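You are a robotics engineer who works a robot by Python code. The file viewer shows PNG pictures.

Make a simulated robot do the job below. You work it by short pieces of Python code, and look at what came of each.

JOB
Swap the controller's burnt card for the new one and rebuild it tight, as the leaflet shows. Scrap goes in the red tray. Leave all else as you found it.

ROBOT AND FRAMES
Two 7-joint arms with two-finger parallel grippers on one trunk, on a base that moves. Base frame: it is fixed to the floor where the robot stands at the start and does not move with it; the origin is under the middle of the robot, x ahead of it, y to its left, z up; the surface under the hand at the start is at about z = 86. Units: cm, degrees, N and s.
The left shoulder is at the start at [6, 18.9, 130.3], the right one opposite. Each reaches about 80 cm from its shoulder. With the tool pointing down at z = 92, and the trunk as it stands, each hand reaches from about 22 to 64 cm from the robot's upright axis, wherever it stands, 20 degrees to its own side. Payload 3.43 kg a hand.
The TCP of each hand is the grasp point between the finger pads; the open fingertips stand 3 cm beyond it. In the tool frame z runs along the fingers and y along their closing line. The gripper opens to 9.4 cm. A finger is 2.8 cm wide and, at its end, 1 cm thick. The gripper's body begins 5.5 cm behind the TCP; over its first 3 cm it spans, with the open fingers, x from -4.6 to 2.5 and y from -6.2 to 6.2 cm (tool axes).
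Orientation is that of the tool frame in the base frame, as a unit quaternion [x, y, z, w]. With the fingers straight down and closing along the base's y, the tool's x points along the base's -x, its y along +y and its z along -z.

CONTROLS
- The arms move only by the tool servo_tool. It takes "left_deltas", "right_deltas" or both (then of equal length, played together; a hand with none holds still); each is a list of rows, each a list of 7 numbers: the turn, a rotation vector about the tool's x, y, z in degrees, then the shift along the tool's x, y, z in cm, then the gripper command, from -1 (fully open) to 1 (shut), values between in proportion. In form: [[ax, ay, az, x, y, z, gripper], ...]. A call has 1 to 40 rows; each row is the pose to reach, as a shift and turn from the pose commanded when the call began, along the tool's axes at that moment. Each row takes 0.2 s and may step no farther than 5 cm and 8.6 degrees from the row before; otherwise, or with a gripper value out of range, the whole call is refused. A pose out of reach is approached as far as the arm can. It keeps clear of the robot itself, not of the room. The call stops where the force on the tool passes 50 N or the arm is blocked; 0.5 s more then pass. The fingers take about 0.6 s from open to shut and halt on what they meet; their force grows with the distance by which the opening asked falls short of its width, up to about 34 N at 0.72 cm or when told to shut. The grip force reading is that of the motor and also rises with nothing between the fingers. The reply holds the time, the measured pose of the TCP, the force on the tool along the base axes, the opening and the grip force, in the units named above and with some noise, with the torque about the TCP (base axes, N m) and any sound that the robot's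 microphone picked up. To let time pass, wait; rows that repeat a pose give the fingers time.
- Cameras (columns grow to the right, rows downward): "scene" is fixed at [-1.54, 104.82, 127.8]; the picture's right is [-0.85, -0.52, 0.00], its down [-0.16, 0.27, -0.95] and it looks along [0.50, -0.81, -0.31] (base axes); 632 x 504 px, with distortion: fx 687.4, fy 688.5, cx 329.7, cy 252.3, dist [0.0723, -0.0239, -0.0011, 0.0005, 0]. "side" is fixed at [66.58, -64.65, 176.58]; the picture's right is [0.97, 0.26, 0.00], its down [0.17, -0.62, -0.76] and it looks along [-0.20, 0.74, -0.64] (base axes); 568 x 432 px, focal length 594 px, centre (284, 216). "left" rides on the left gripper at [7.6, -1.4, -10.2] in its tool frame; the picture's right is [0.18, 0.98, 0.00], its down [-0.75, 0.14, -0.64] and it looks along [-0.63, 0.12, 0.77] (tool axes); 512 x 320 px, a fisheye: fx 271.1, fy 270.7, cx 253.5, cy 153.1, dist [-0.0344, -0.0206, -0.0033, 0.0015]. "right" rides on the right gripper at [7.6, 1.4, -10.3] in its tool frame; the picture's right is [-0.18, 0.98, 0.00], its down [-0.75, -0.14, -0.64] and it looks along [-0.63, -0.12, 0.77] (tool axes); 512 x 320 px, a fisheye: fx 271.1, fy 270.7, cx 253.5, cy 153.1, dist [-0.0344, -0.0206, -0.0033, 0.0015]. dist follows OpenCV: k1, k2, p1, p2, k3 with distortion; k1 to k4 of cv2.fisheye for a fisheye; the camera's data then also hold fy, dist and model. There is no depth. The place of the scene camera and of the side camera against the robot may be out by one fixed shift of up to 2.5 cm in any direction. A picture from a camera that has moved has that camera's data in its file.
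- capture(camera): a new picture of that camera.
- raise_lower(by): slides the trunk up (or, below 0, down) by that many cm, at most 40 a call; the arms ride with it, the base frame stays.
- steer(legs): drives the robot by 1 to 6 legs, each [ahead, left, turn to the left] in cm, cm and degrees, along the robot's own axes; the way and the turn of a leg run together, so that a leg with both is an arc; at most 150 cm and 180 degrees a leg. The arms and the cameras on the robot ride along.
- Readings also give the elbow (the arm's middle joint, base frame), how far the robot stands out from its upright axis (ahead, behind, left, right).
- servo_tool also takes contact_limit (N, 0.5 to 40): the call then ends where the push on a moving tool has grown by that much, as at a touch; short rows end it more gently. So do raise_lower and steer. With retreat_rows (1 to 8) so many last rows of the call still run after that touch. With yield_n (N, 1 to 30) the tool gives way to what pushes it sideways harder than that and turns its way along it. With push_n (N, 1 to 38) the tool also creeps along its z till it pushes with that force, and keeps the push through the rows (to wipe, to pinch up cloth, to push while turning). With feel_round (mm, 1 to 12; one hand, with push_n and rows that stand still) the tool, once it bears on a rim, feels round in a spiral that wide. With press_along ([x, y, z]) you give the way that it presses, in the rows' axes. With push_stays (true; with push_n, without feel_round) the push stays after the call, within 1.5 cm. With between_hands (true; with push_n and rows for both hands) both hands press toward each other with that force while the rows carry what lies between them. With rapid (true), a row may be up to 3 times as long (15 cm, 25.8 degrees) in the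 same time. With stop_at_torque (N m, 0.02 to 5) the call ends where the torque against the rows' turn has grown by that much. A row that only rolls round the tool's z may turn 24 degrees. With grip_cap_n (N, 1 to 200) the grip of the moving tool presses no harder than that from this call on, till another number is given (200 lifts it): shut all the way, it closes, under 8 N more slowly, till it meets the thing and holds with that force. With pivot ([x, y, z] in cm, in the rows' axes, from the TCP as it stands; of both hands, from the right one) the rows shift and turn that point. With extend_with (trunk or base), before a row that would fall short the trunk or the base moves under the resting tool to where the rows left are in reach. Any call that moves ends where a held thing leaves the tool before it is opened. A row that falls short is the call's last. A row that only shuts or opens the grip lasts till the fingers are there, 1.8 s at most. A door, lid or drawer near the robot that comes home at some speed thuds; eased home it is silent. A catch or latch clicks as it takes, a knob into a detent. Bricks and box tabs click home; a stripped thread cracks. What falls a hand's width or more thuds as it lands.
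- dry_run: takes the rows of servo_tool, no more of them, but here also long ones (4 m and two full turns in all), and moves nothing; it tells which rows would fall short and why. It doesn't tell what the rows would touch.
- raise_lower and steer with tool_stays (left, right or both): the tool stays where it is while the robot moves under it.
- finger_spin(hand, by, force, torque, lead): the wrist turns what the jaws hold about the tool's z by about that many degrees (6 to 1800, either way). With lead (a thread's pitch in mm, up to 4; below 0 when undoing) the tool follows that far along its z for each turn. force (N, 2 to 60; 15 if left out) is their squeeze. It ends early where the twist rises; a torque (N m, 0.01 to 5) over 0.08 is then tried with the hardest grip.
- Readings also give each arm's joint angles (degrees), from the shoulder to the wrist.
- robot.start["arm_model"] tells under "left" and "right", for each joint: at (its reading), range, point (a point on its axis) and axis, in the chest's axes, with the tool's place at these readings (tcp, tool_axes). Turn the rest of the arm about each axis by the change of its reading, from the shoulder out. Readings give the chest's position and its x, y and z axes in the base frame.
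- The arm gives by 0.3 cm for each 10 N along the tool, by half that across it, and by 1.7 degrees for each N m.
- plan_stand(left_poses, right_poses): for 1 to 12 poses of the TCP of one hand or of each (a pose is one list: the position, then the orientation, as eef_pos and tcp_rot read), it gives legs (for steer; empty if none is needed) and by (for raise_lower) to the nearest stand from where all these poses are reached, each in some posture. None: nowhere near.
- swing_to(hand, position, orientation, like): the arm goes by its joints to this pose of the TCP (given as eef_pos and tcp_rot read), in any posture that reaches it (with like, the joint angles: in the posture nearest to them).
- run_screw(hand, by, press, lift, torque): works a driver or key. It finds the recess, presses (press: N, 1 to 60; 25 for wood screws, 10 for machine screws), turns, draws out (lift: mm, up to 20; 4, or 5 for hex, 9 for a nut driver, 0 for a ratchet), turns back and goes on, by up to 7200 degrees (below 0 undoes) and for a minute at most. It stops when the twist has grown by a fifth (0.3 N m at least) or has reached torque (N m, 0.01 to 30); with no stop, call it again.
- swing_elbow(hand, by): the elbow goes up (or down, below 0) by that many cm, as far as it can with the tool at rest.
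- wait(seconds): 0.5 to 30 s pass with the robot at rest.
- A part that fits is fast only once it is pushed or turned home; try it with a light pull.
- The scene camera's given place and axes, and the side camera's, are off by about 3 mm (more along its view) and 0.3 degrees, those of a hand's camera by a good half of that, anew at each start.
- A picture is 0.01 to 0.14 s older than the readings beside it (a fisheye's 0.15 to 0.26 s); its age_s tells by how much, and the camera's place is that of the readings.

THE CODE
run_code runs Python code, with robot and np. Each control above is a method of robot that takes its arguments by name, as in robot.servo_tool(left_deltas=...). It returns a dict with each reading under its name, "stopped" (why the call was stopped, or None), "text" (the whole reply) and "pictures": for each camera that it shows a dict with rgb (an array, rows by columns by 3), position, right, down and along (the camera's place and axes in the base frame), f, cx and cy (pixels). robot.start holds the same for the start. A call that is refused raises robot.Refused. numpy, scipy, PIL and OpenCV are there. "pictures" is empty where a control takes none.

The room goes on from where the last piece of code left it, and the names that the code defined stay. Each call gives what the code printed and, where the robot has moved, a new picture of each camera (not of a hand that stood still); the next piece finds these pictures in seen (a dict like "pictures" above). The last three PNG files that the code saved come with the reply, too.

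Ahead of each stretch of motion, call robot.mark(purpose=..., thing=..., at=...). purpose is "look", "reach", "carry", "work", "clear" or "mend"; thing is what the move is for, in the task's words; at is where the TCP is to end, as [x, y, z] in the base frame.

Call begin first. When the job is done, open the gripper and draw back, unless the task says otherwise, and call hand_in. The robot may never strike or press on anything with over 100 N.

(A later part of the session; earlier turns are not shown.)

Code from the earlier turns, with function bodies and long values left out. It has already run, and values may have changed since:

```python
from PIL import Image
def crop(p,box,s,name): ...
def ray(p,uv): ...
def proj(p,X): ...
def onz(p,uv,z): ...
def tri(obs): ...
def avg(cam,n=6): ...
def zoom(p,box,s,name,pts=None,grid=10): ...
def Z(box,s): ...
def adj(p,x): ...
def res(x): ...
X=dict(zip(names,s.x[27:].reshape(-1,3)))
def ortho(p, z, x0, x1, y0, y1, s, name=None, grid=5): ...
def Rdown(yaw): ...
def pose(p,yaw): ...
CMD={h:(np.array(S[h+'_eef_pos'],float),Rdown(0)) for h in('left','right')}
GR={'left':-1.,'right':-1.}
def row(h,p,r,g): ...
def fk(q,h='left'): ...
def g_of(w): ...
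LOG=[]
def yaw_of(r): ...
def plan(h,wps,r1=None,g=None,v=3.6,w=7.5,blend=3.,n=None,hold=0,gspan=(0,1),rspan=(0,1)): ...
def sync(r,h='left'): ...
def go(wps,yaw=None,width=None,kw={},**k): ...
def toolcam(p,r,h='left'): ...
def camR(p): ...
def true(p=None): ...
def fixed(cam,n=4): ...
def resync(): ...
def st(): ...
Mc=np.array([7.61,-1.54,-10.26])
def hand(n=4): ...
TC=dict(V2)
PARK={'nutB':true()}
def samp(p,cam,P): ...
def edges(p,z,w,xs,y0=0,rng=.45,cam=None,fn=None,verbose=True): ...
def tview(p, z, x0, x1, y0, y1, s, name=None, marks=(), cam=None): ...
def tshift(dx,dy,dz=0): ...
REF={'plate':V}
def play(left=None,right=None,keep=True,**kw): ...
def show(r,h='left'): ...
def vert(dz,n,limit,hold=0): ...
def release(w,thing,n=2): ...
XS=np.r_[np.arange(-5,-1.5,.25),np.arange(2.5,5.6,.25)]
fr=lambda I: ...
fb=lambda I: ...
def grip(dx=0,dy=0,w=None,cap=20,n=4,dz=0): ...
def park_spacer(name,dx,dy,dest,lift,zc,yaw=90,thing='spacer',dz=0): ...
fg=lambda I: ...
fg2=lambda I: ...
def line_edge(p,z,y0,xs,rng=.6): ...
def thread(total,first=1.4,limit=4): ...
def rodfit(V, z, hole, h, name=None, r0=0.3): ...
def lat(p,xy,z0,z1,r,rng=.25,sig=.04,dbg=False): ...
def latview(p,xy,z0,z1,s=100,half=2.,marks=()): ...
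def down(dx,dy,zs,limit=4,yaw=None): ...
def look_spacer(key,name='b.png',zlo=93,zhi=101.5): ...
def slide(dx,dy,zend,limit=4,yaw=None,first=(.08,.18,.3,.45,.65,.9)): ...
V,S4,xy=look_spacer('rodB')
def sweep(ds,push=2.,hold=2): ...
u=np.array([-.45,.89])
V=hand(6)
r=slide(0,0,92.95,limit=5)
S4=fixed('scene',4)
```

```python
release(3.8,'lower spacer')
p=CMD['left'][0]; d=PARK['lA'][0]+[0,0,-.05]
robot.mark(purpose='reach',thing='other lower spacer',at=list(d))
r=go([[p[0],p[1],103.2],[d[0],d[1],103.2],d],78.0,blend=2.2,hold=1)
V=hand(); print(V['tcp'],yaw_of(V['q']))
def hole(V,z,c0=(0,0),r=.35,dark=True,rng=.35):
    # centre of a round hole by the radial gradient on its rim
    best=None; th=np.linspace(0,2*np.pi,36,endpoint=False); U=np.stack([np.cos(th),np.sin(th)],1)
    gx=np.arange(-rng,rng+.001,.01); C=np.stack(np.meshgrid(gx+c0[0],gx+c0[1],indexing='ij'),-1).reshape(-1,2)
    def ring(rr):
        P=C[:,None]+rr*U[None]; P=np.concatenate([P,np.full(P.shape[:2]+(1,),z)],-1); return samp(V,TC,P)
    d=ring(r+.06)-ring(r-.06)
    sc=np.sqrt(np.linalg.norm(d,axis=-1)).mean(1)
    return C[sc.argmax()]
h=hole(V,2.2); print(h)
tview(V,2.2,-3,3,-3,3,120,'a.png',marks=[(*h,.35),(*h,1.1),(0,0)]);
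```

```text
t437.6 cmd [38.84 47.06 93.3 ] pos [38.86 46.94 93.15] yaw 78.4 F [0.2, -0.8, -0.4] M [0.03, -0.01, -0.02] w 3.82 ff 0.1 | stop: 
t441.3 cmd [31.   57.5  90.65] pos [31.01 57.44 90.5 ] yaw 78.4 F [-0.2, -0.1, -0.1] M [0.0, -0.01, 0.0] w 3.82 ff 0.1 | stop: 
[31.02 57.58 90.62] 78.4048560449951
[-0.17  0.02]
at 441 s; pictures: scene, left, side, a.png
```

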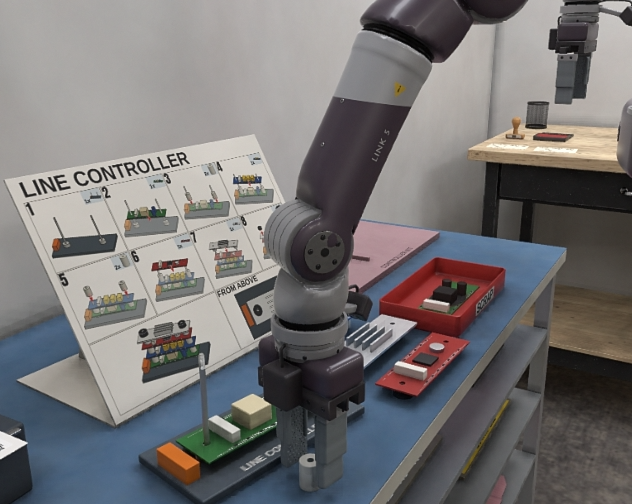

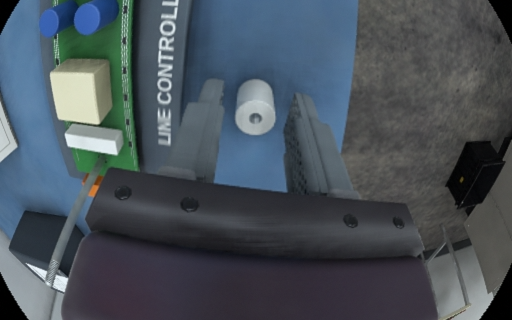

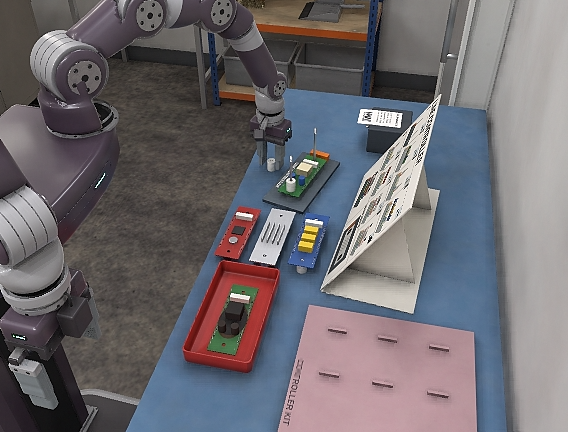

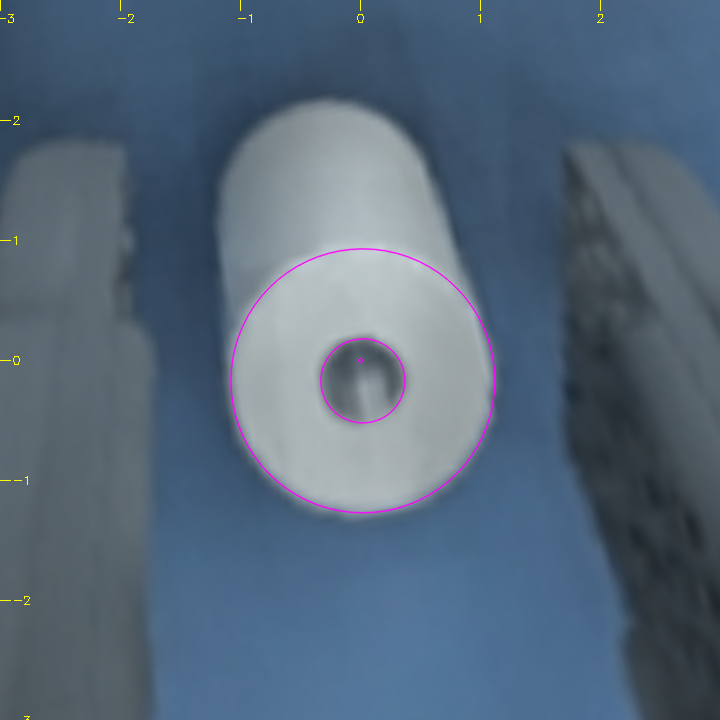

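```python
grip(0,0,2.9,cap=15)
p=CMD['left'][0]; tA=np.array([41.70,60.38])
robot.mark(purpose='carry',thing='other lower spacer',at=[*tA,93.3])
r=go([[p[0],p[1],106],[*tA,106],[*tA,103.75]],blend=2.2,hold=1)
def look2(key,zcard,zs=2.17):
    V=hand(8); S4=fixed('scene',10); zt=(V['tcp'][2]+LOG[-1]['left_eef_pos'][2]+2*CMD['left'][0][2])/4
    print(V['tcp'],'zt %.2f'%zt,yaw_of(V['q']),np.degrees(V['q'].apply([0,0,1])[:2]))
    h=hole(V,zs); print('spacer in hand',h)
    xy=X[key][:2]; e=np.array([.826,.564]) if key=='rodB' else np.array([.726,.688]); xy=xy+e*.035
    zb=zt-zs-2.85-.0
    print('scene lateral',lat(S4,xy,zb+.15,zb+.6,1.1)[:2])
    a=latview(S4,xy,94.5,101.5,s=110,half=1.8,marks=(-1.1,-.3,.3,1.1))
    b=tview(V,zt-zcard-.13,-3.5,3.5,-3.5,3.5,110,marks=[(*h,.35),(*h,.01)])
    Image.fromarray(np.hstack([a,b[:a.shape[0]]])).save('b.png')
    return V,S4,h,zt
V,S4,h,zt=look2('rodA',88.12)
```

```text
t443.4 cmd [31.   57.5  90.65] pos [31.02 57.49 90.48] yaw 78.4 F [0.0, 0.6, 0.5] M [0.01, 0.03, -0.01] w 2.1 ff 13.2 | stop: 
t446.4 cmd [ 41.7   60.38 103.75] pos [ 41.81  60.48 103.79] yaw 78.4 F [-0.5, 0.3, -0.2] M [-0.02, 0.05, 0.01] w 2.1 ff 12.5 | stop: 
[ 41.68  60.54 103.75] zt 103.76 78.48304645558306 [ 0.29 -0.09]
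spacer in hand [-0.2   0.02]
scene lateral (np.float64(0.037499999999966116), np.float64(2.204999999999953))
at 446 s; pictures: scene, left, side, b.png
```

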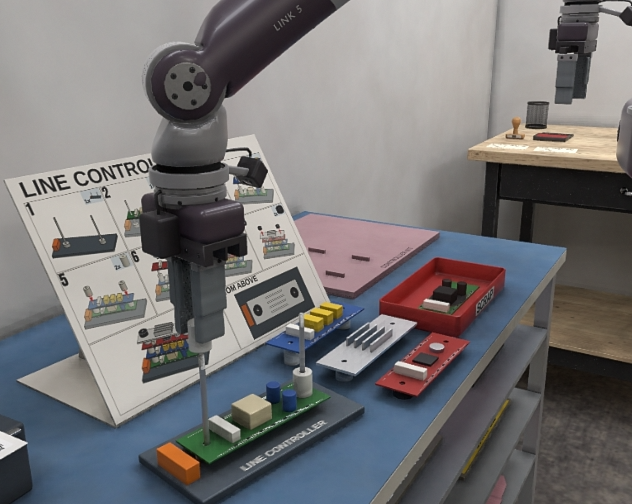

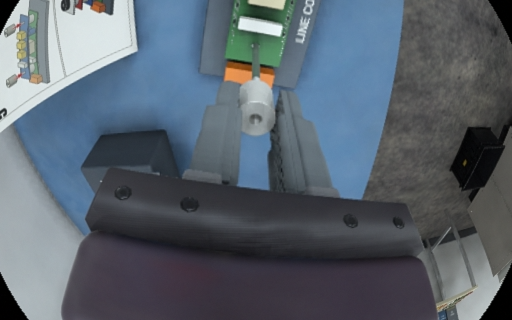

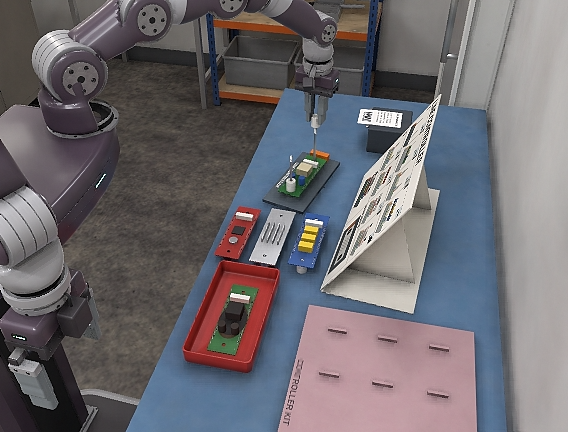

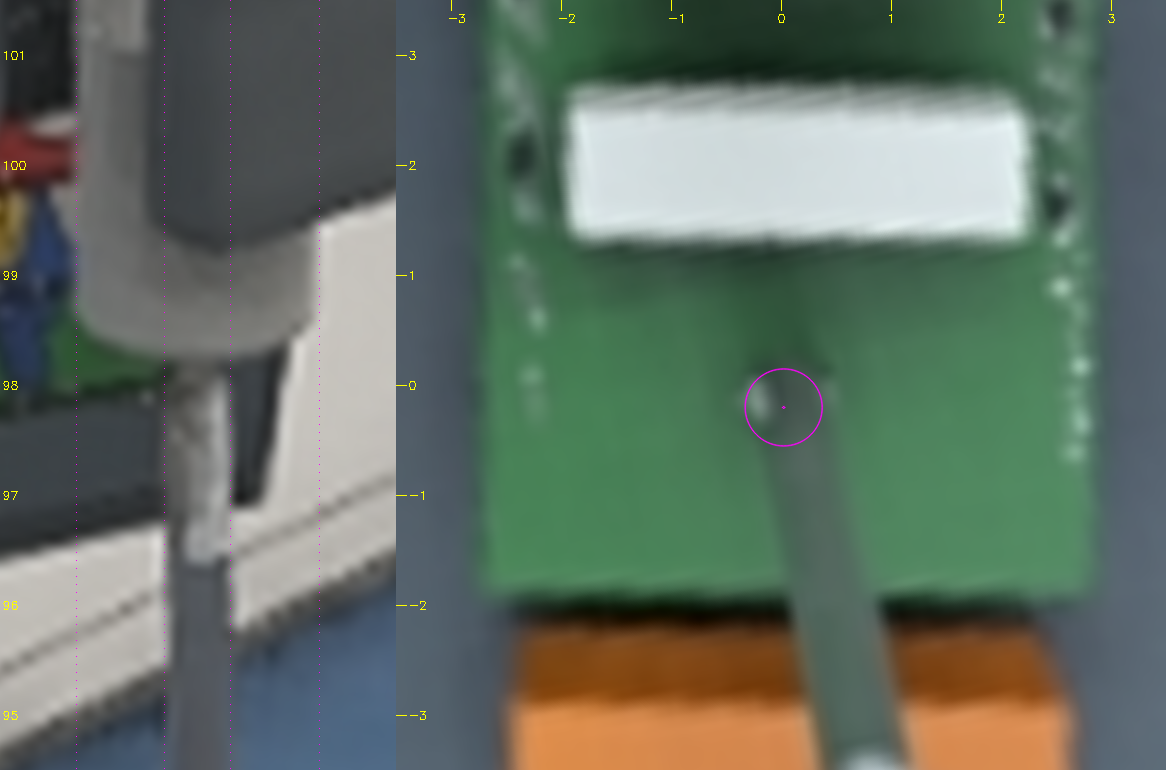

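```python
r=slide(-.03,-.075,92.95,limit=4,first=(.1,.25,.45,.7,1.,1.3,1.6,1.8,2.,2.25))
S4=fixed('scene',4); zoom(S4,(130,290,380,504),5,'a.png'); st();
if CMD['left'][0][2]>95: V,S4,h,zt=look2('rodA',88.12)
```

```text
t452.9 cmd [41.67 60.3  93.11] pos [41.75 60.38 93.07] yaw 78.4 F [-0.7, -0.6, 1.1] M [-0.01, -0.03, 0.01] w 2.1 ff 12.5 | stop: stopped in row 29 (left hand): the force on the tool changed by as much as was asked; the 
   true [41.74 60.45 93.16] yaw 78.36 lean [ 0.2  -0.02]
at 453 s; pictures: scene, left, side, a.png
```

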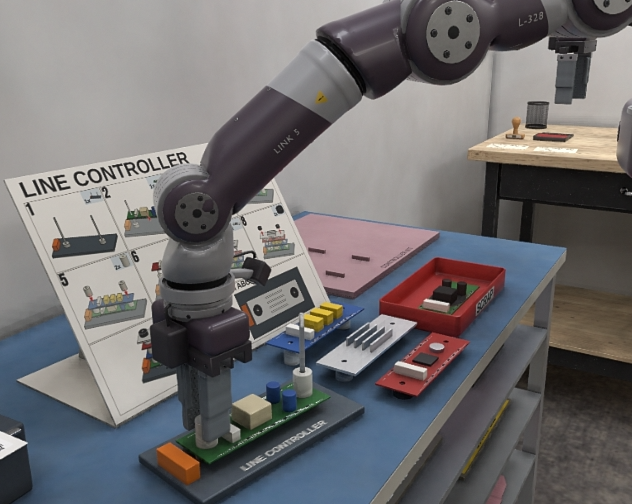

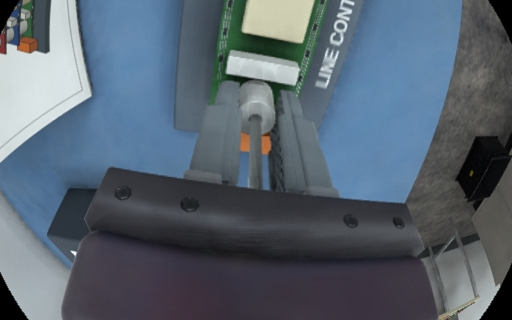

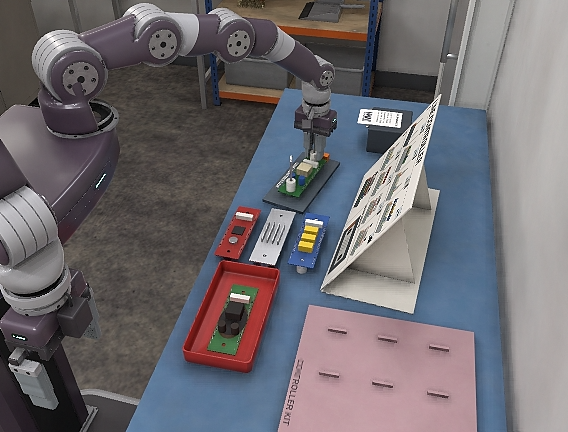

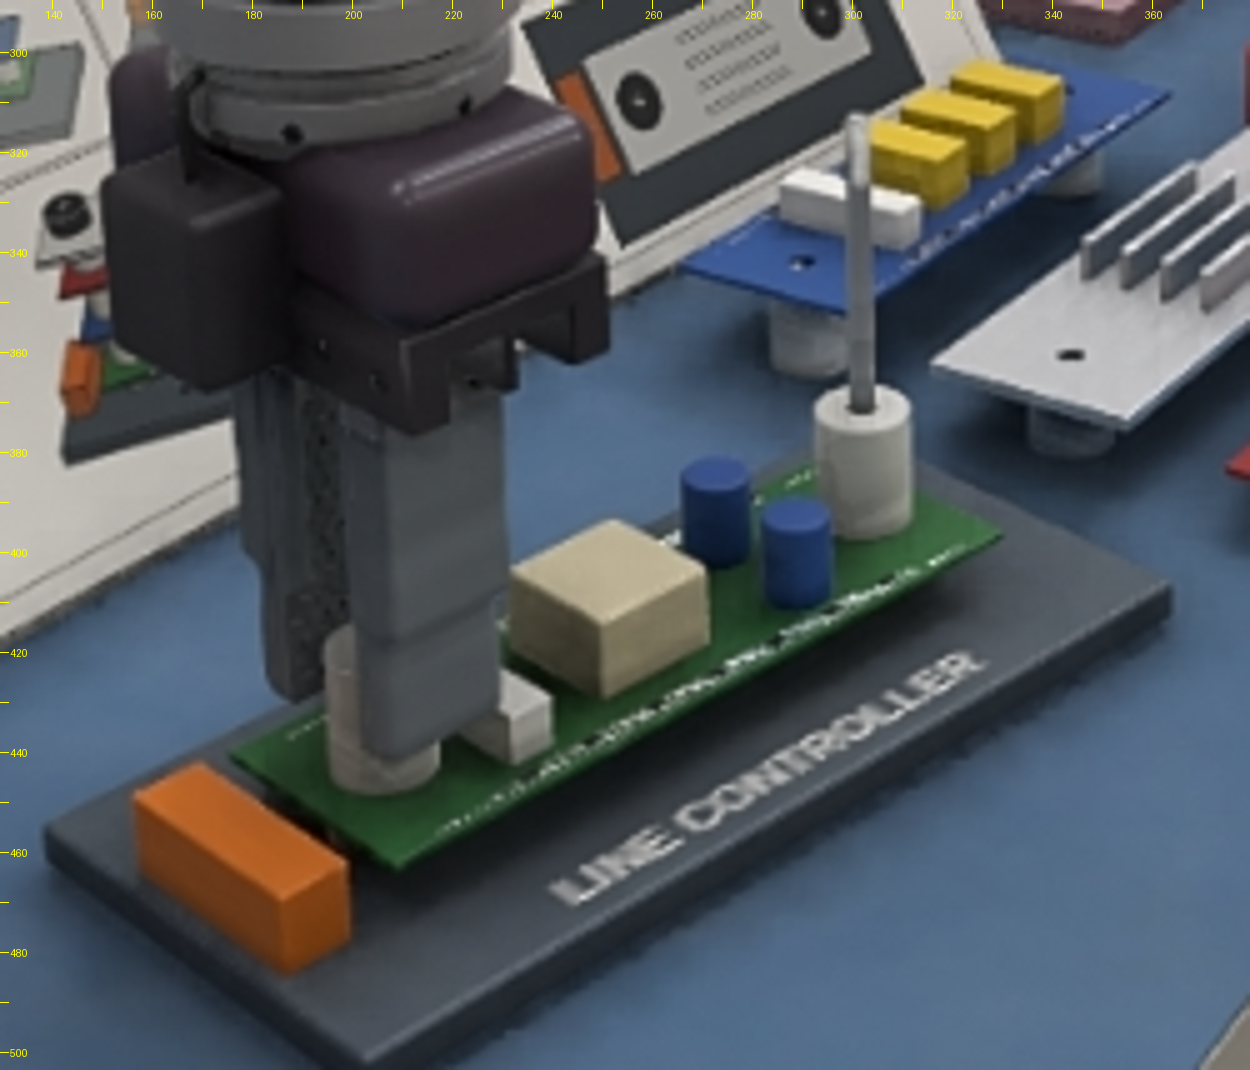

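```python
release(3.8,'other lower spacer')
p=CMD['left'][0]; d=PARK['blue'][0]+[0.03,0,0]
robot.mark(purpose='reach',thing='blue card',at=list(d))
r=go([[p[0],p[1],103.5],[d[0],d[1],103.5],d],89.6,6.9,rspan=(.3,.75),gspan=(.3,.7),blend=3,hold=1)
V=hand(); print(V['tcp'],yaw_of(V['q']))
e=edges(V,2.2,5.6,XS,fn=fb); h=hole(V,2.2,(5.5,0),.36); print(h)
tview(V,2.2,-6,7,-4,4,70,'a.png',marks=[(*h,.36)]);
```

```text
t453.8 cmd [41.67 60.3  93.11] pos [41.78 60.3  93.09] yaw 78.4 F [0.7, 0.4, 0.8] M [0.01, -0.02, 0.0] w 3.83 ff 0.1 | stop: 
t459.1 cmd [47.43 29.4  90.83] pos [47.58 29.43 90.87] yaw 89.8 F [0.2, 0.3, 0.0] M [0.06, 0.01, 0.0] w 6.94 ff 0.2 | stop: 
[47.73 29.54 90.86] 89.87301425029314
edges [[-2.606, -0.16, 0.007], [2.493, 0.553, 0.026]] mid -0.057 width 5.100 ang 0.20
[5.43 0.14]
at 459 s; pictures: scene, left, side, a.png
```

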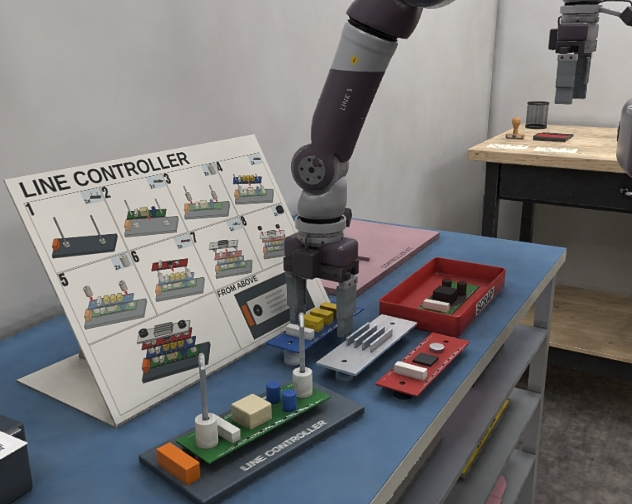

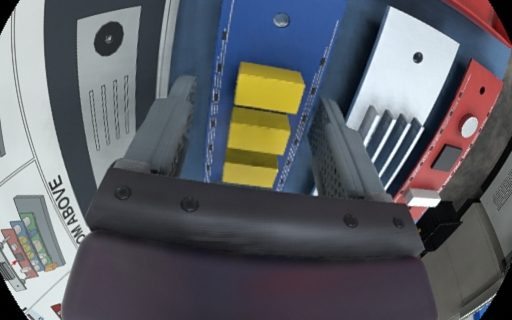

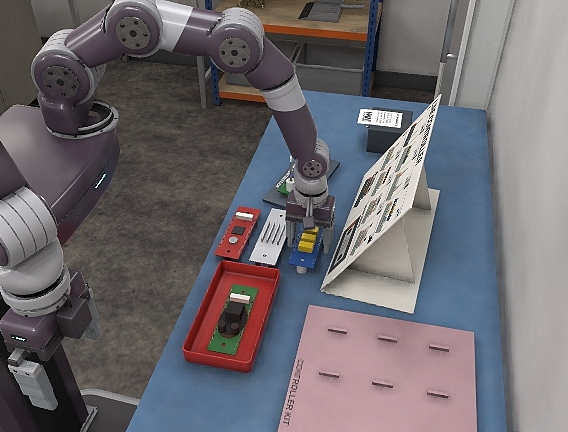

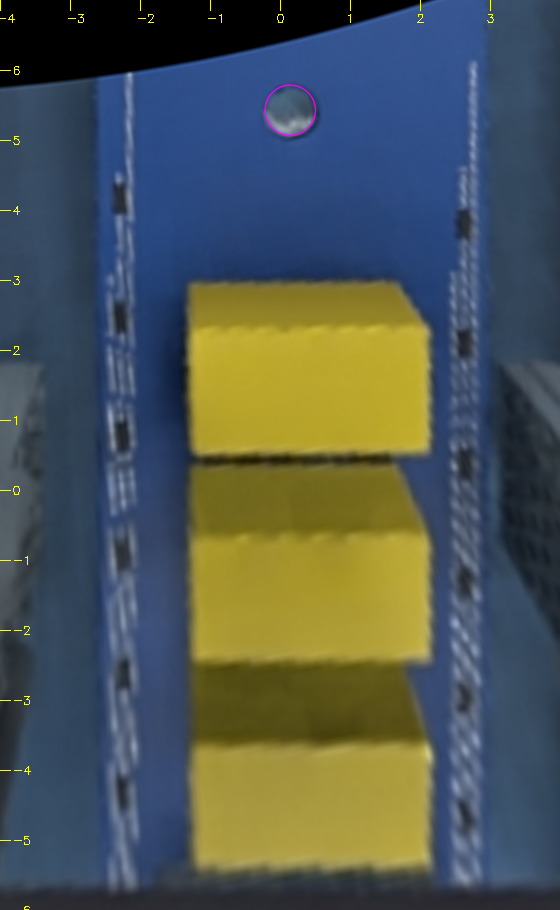

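```python
grip(0,.17,6.2)
p=CMD['left'][0]; G=np.array([39.97,52.55])
robot.mark(purpose='carry',thing='blue card',at=[*G,93.5])
r=go([[p[0],p[1],104.5],[*G,104.5],[*G,101.0]],77.8,rspan=(.3,.75),blend=2.5,hold=1)
def look_card(fn,z=2.2,w=5.6,hr=.36):
    V=hand(10); S4=fixed('scene',10); print(V['tcp'],yaw_of(V['q']),np.degrees(V['q'].apply([0,0,1])[:2]))
    e=edges(V,z,w,XS,fn=fn,rng=.25); h=hole(V,z,(5.45,0),hr,rng=.2); print('hole',h)
    tview(V,z,4.45,6.45,-1,1,300,'a.png',marks=[(*h,hr),(*h,.005)])
    zoom(S4,(160,290,345,385),7,'b.png')
    zb=V['tcp'][2]-86.7
    print('base edge',line_edge(V,zb,-5.45,np.arange(-3,4,.2),.4),'ref',line_edge(REF['burnt_top'],14.5,-5.45,np.arange(-3,4,.2),.4))
    return V,S4,h
V,S4,h=look_card(fb)
```

```text
t460.8 cmd [47.26 29.4  90.83] pos [47.61 29.43 90.85] yaw 89.8 F [-0.2, 0.6, -0.3] M [0.0, 0.02, 0.03] w 5.54 ff 19.0 | stop: 
t465.2 cmd [ 39.97  52.55 101.  ] pos [ 40.22  52.67 101.  ] yaw 78.1 F [0.1, -0.5, 0.3] M [0.01, -0.01, -0.03] w 5.54 ff 19.2 | stop: 
[ 40.01  52.71 101.03] 77.99325885158427 [0.3 0. ]
edges [[-2.809, -0.125, 0.007], [2.808, -0.403, 0.006]] mid -0.000 width 5.617 ang -0.26
hole [ 5.53 -0.02]
base edge (np.float64(-5.328), np.float64(-0.24), np.float64(0.015)) ref (np.float64(-5.539), np.float64(-0.15), np.float64(0.011))
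at 465 s; pictures: scene, left, side, a.png, b.png
```

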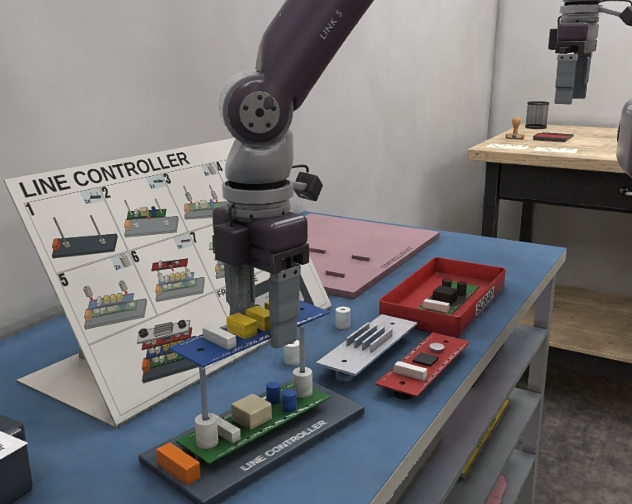

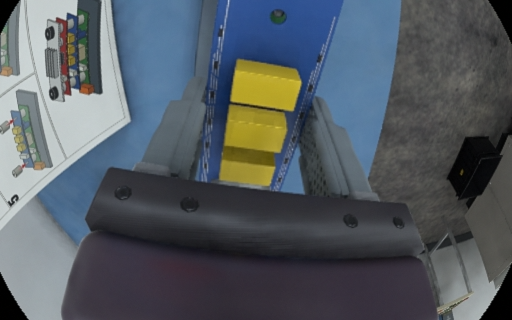

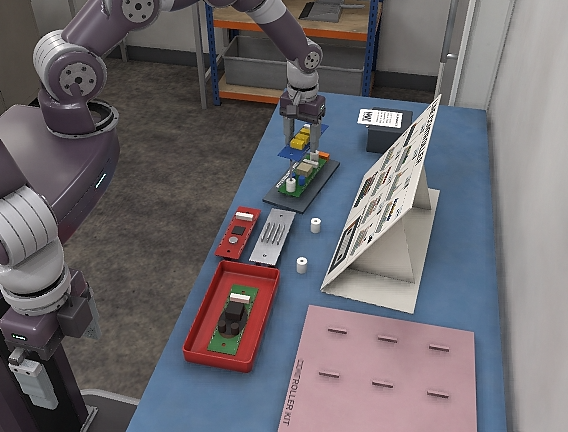

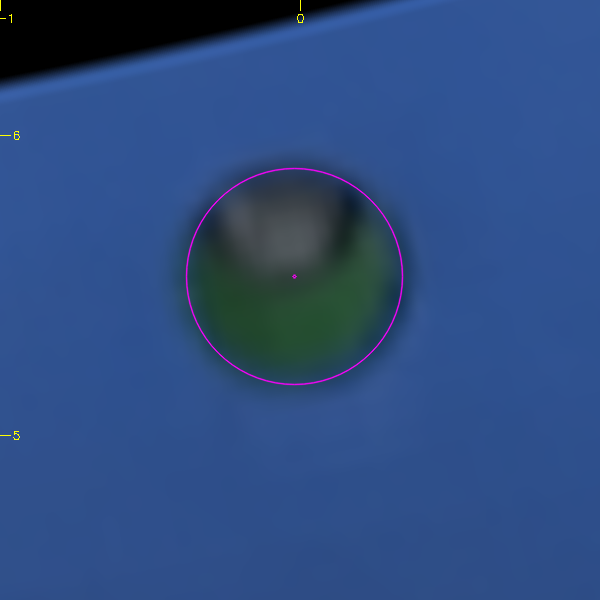

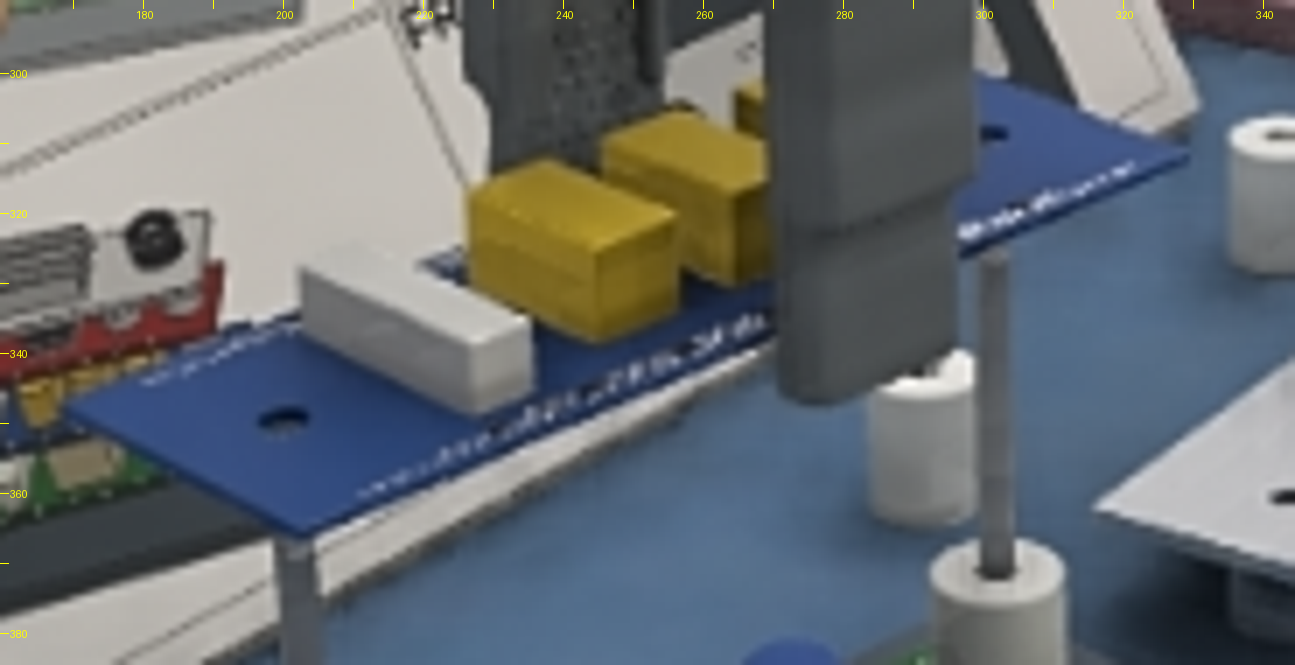

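```python
r=down(-.07,-.06,[.1,.25,.45,.7,1.,1.3,1.55,1.55])
V=hand(8); S4=fixed('scene',8)
o=rodfit(V,2.2,tuple(h),.9,'a.png'); print(o)
zoom(S4,(185,345,220,385),20,'c.png',grid=5)
```

```text
t467.4 cmd [39.9  52.49 99.52] pos [40.02 52.56 99.55] yaw 78.0 F [1.9, 1.1, -1.7] M [-0.03, -0.01, -0.07] w 5.54 ff 19.1 | stop: stopped in row 8 (left hand): the force on the tool changed by as much as was asked; the c
[-0.07 -0.06]
at 467 s; pictures: scene, left, side, a.png, c.png
```

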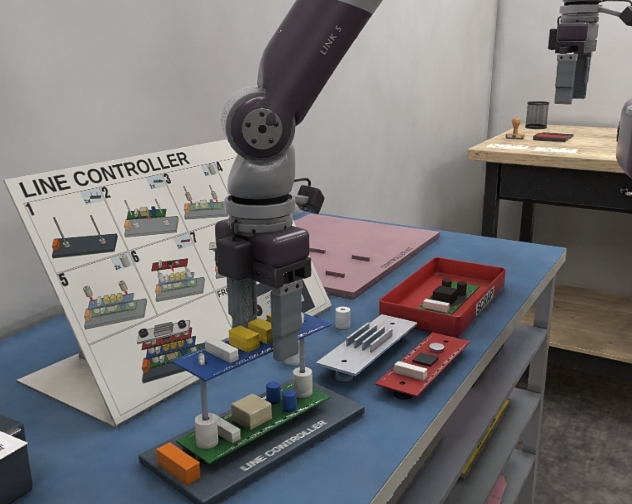

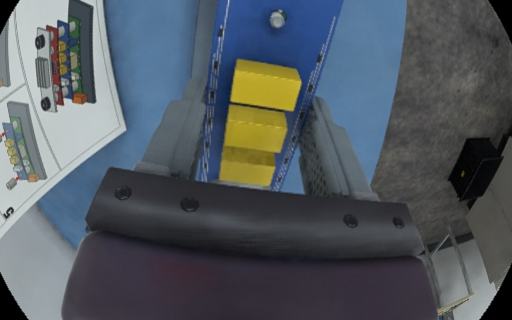

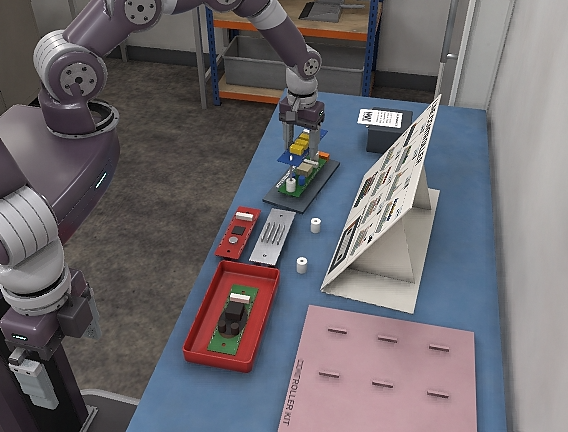

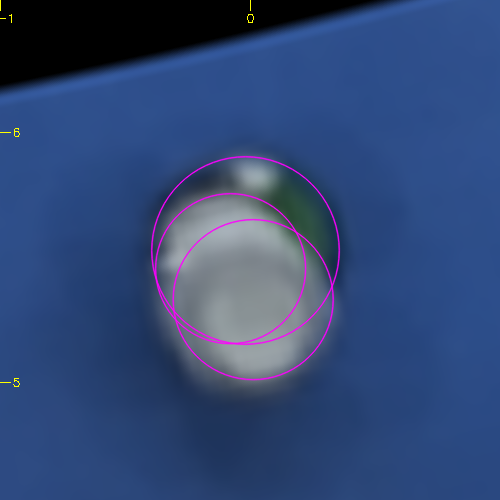

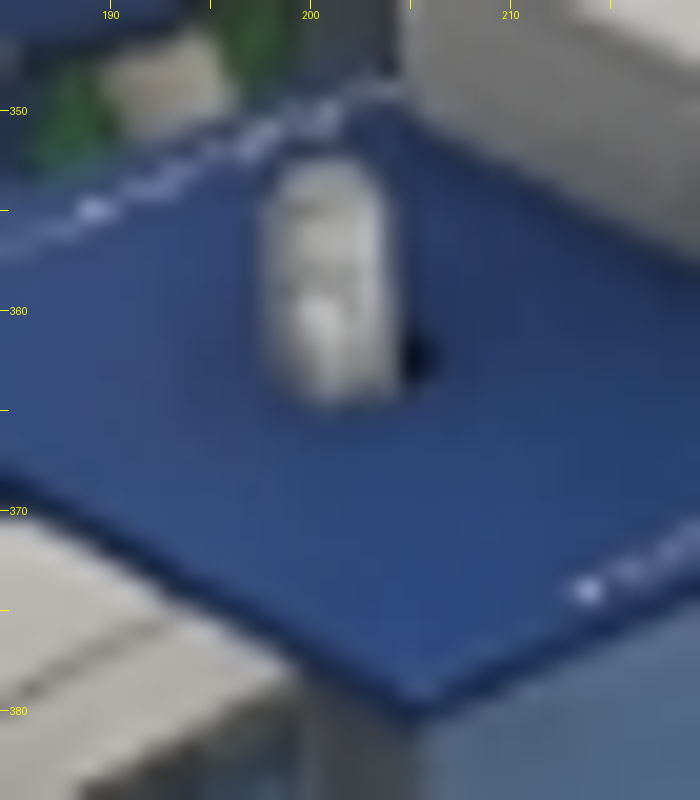

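```python
r=slide(.075,.06,93.15,limit=5,first=(.03,.08,.15,.25,.4,.6,.9))
V=hand(8); print(V['tcp'],yaw_of(V['q']))
S4=fixed('scene',8)
if CMD['left'][0][2]>95:
    print(rodfit(V,2.2,tuple(h),1.15,'a.png')); zoom(S4,(185,345,220,385),20,'c.png',grid=5)
else: zoom(S4,(130,290,380,504),5,'b.png',pts=proj(S4,[X[n] for n in('bl-+','bl--','bl++','gr-+','gr--')]))
```

```text
t472.2 cmd [39.98 52.55 93.54] pos [40.11 52.69 93.56] yaw 78.1 F [0.1, 0.3, 0.8] M [0.04, 0.01, 0.01] w 5.54 ff 18.7 | stop: stopped in row 20 (left hand): the force on the tool changed by as much as was asked; the 
[40.16 52.83 93.52] 77.96304354146595
at 472 s; pictures: scene, left, side, b.png
```

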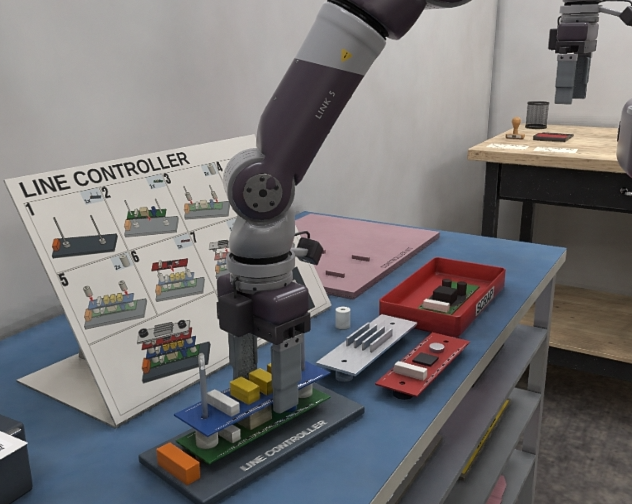

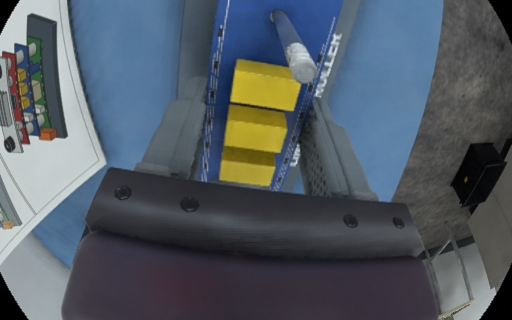

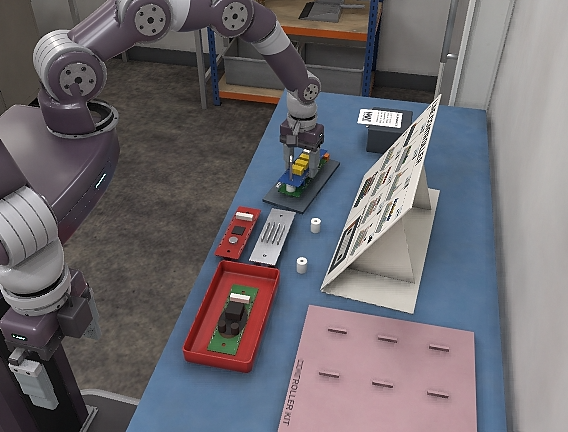

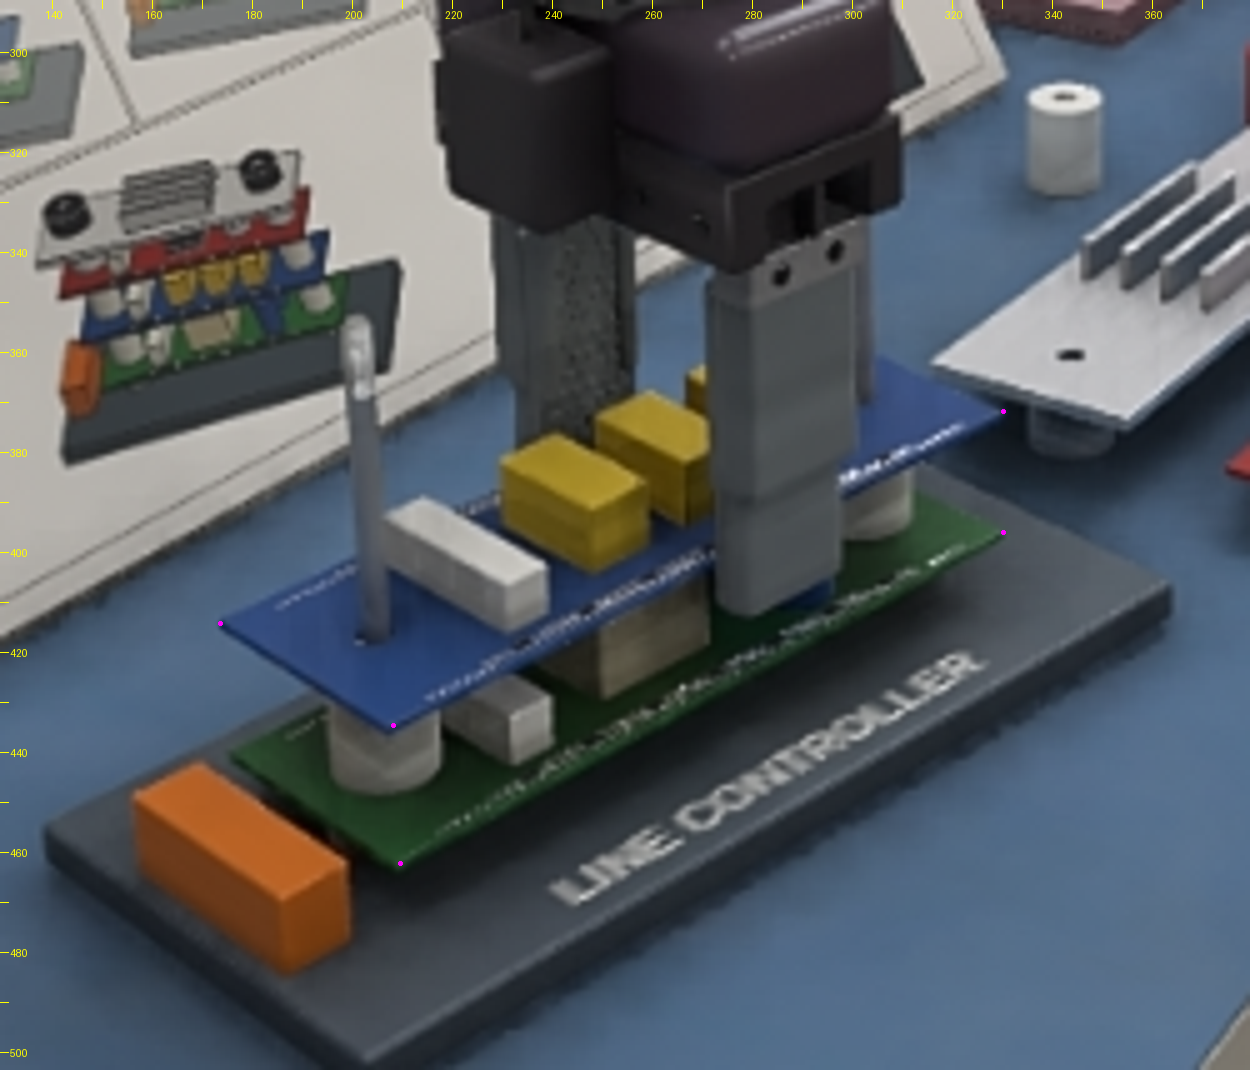

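```python
release(7.0,'blue card')
p=CMD['left'][0]; d=np.array([47.27,37.38,90.5])
robot.mark(purpose='reach',thing='upper spacer',at=list(d))
r=go([[p[0],p[1],103.3],[d[0],d[1],103.3],d],78.0,3.8,gspan=(.45,.8),blend=2.5,hold=1)
V=hand(); print(V['tcp'],yaw_of(V['q']))
h=hole(V,2.17); print(h)
tview(V,2.17,-3,3,-3,3,120,'a.png',marks=[(*h,.35),(*h,1.1),(0,0)]);
```

```text
t473.3 cmd [39.98 52.55 93.54] pos [40.06 52.61 93.37] yaw 78.1 F [-0.7, 1.3, -0.4] M [0.01, 0.02, -0.01] w 7.01 ff 0.1 | stop: 
t476.8 cmd [47.27 37.38 90.5 ] pos [47.55 37.38 90.49] yaw 78.5 F [-0.2, -0.1, 0.7] M [0.01, -0.01, -0.05] w 3.84 ff 0.1 | stop: 
[47.46 37.4  90.39] 78.3230123540823
[0.31 0.1 ]
at 477 s; pictures: scene, left, side, a.png
```

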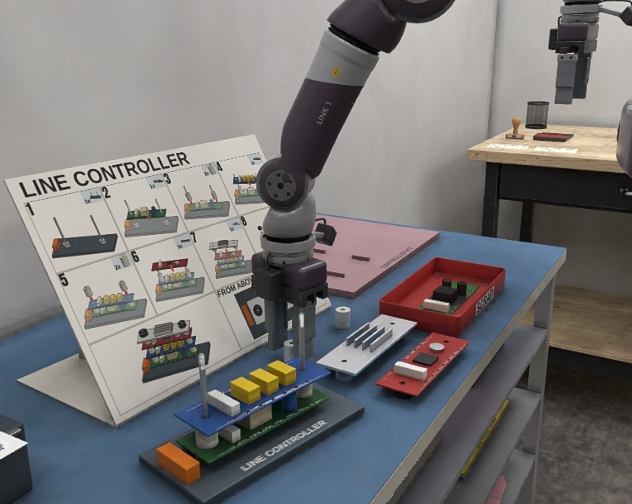

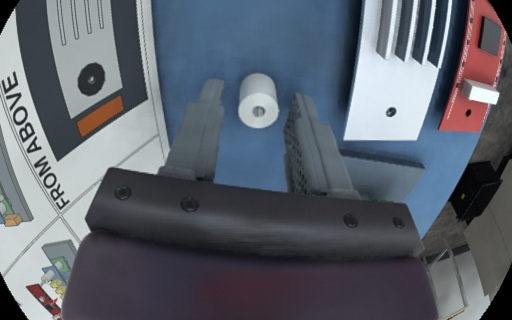

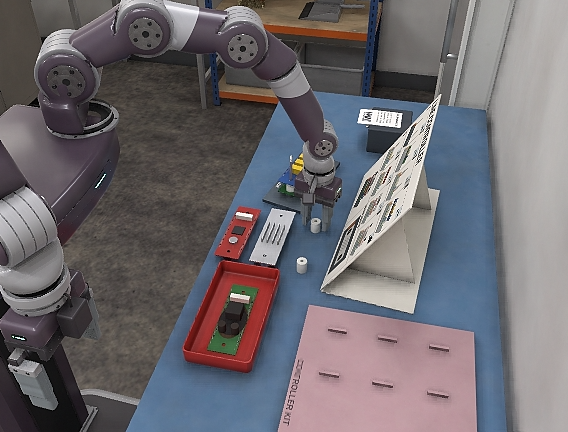

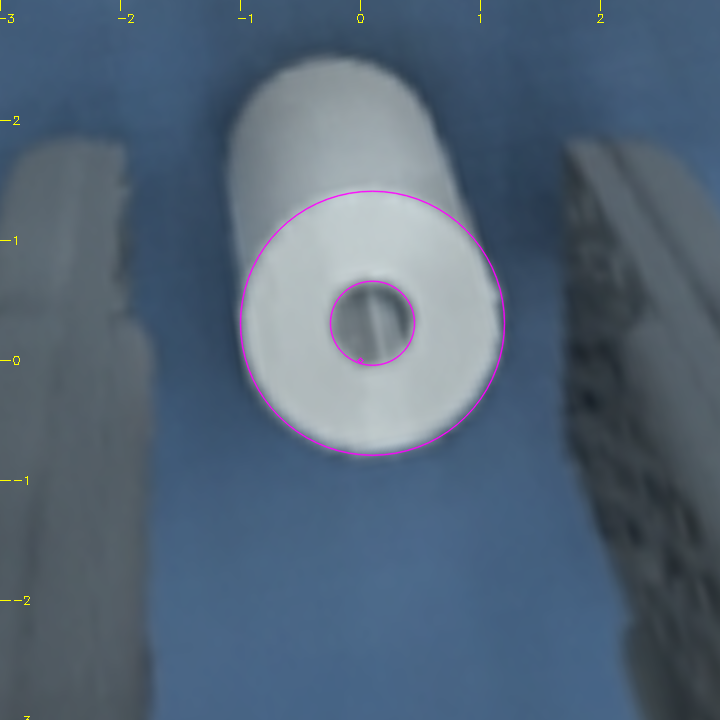

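```python
rodc={'rodB':np.array([38.85,47.16]),'rodA':np.array([41.68,60.45])}
def fetch_spacer(key,dx,dy,zend,thing):
    grip(dx,dy,2.9,cap=15)
    h=hole(hand(),2.17); print('in hand',h)
    p,q=CMD['left']; t=rodc[key]-q.apply([*h,0])[:2]
    robot.mark(purpose='carry',thing=thing,at=[*t,zend])
    r=go([[p[0],p[1],106],[*t,106],[*t,103.75]],blend=2.2,hold=1)
fetch_spacer('rodB',.27,.1,96.3,'upper spacer')
V,S4,h,zt=look2('rodB',91.15)
```

```text
t478.7 cmd [47.12 37.14 90.5 ] pos [47.49 37.05 90.39] yaw 78.6 F [-0.7, 0.6, 0.3] M [-0.02, 0.03, -0.01] w 2.06 ff 13.3 | stop: 
in hand [-0.26  0.05]
t481.6 cmd [ 38.84  46.9  103.75] pos [ 39.17  46.99 103.81] yaw 78.6 F [-0.1, -0.4, 0.4] M [0.0, 0.01, 0.02] w 2.06 ff 13.1 | stop: 
[ 38.98  46.89 103.72] zt 103.76 78.2716944365241 [0.11 0.06]
spacer in hand [-0.26  0.05]
scene lateral (np.float64(-0.06250000000003175), np.float64(2.204999999999953))
at 482 s; pictures: scene, left, side, b.png
```

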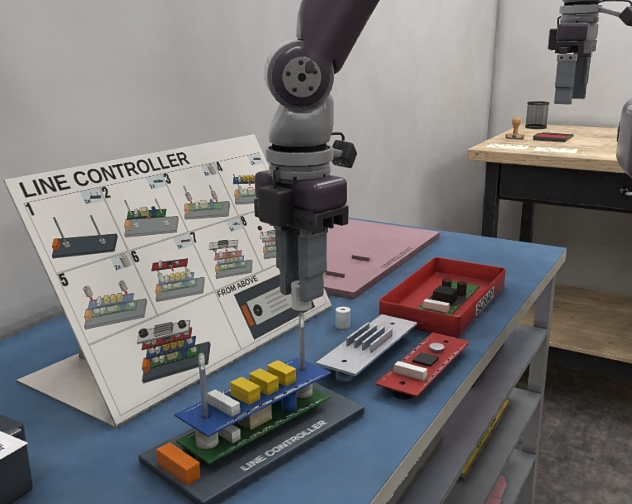

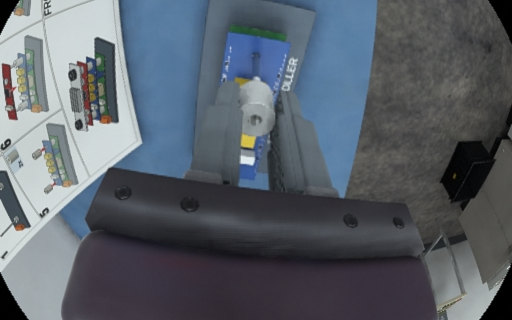

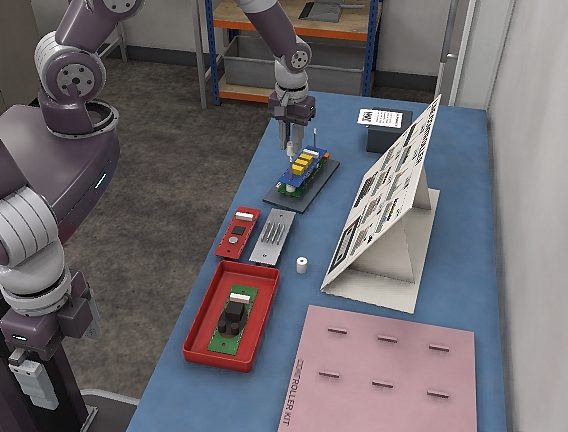

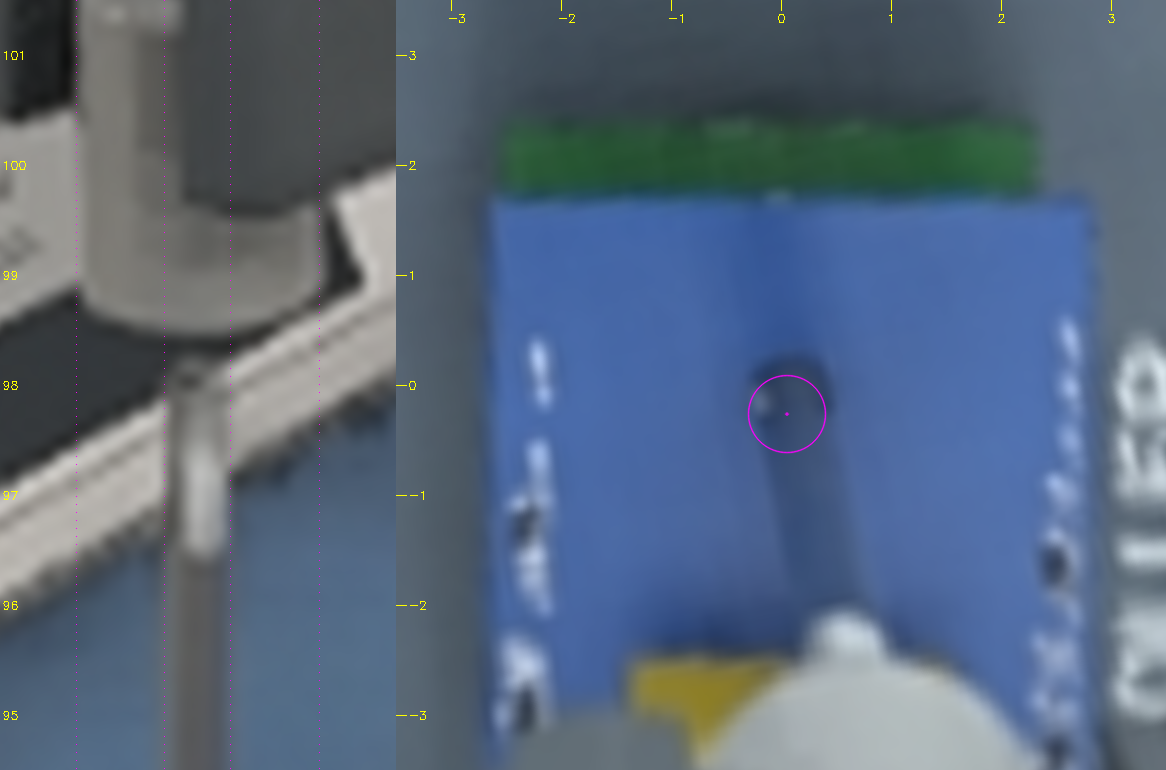

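```python
def spacer_view(V,z,name,h=None):
    h=hole(V,z) if h is None else h
    k=(z-Mc[2])/(z+2.85-Mc[2]); b=Mc[:2]+(h-Mc[:2])*k
    tview(V,z,-2,4,-2.5,2.5,160,name,marks=[(*h,.35),(*h,1.1),(*b,1.1*k)]); return h
print(spacer_view(V,1.95,'a.png'))
SD=fixed('side',16)
a=latview(SD,X['rodB'][:2],92,104,s=80,half=2.5,marks=(-1.1,-.3,.3,1.1)); b=latview(V,V['tcp'][:2],90,102,s=80,half=2.5,marks=(-1.1,-.3,.3,1.1))
Image.fromarray(np.hstack([a,b])).save('b.png')
d=X['rodB'][:2]-SD['position'][:2]; print(d/np.linalg.norm(d))
for z in(12.3,12.5,12.7): edges(V,z,5.6,np.arange(-2,1.5,.1),fn=lambda I:I[...,2]-I[...,1],rng=.3)
```

```text
[-0.12  0.02]
[-0.25  0.97]
edges [[-2.663, 0.391, 0.006], [2.846, -0.927, 0.008]] mid 0.092 width 5.509 ang -0.27
edges [[-2.671, 0.392, 0.009], [2.883, -1.047, 0.008]] mid 0.106 width 5.554 ang -0.33
edges [[-2.682, 0.422, 0.008], [2.92, -1.075, 0.01]] mid 0.119 width 5.602 ang -0.33
at 482 s; pictures: a.png, b.png
```

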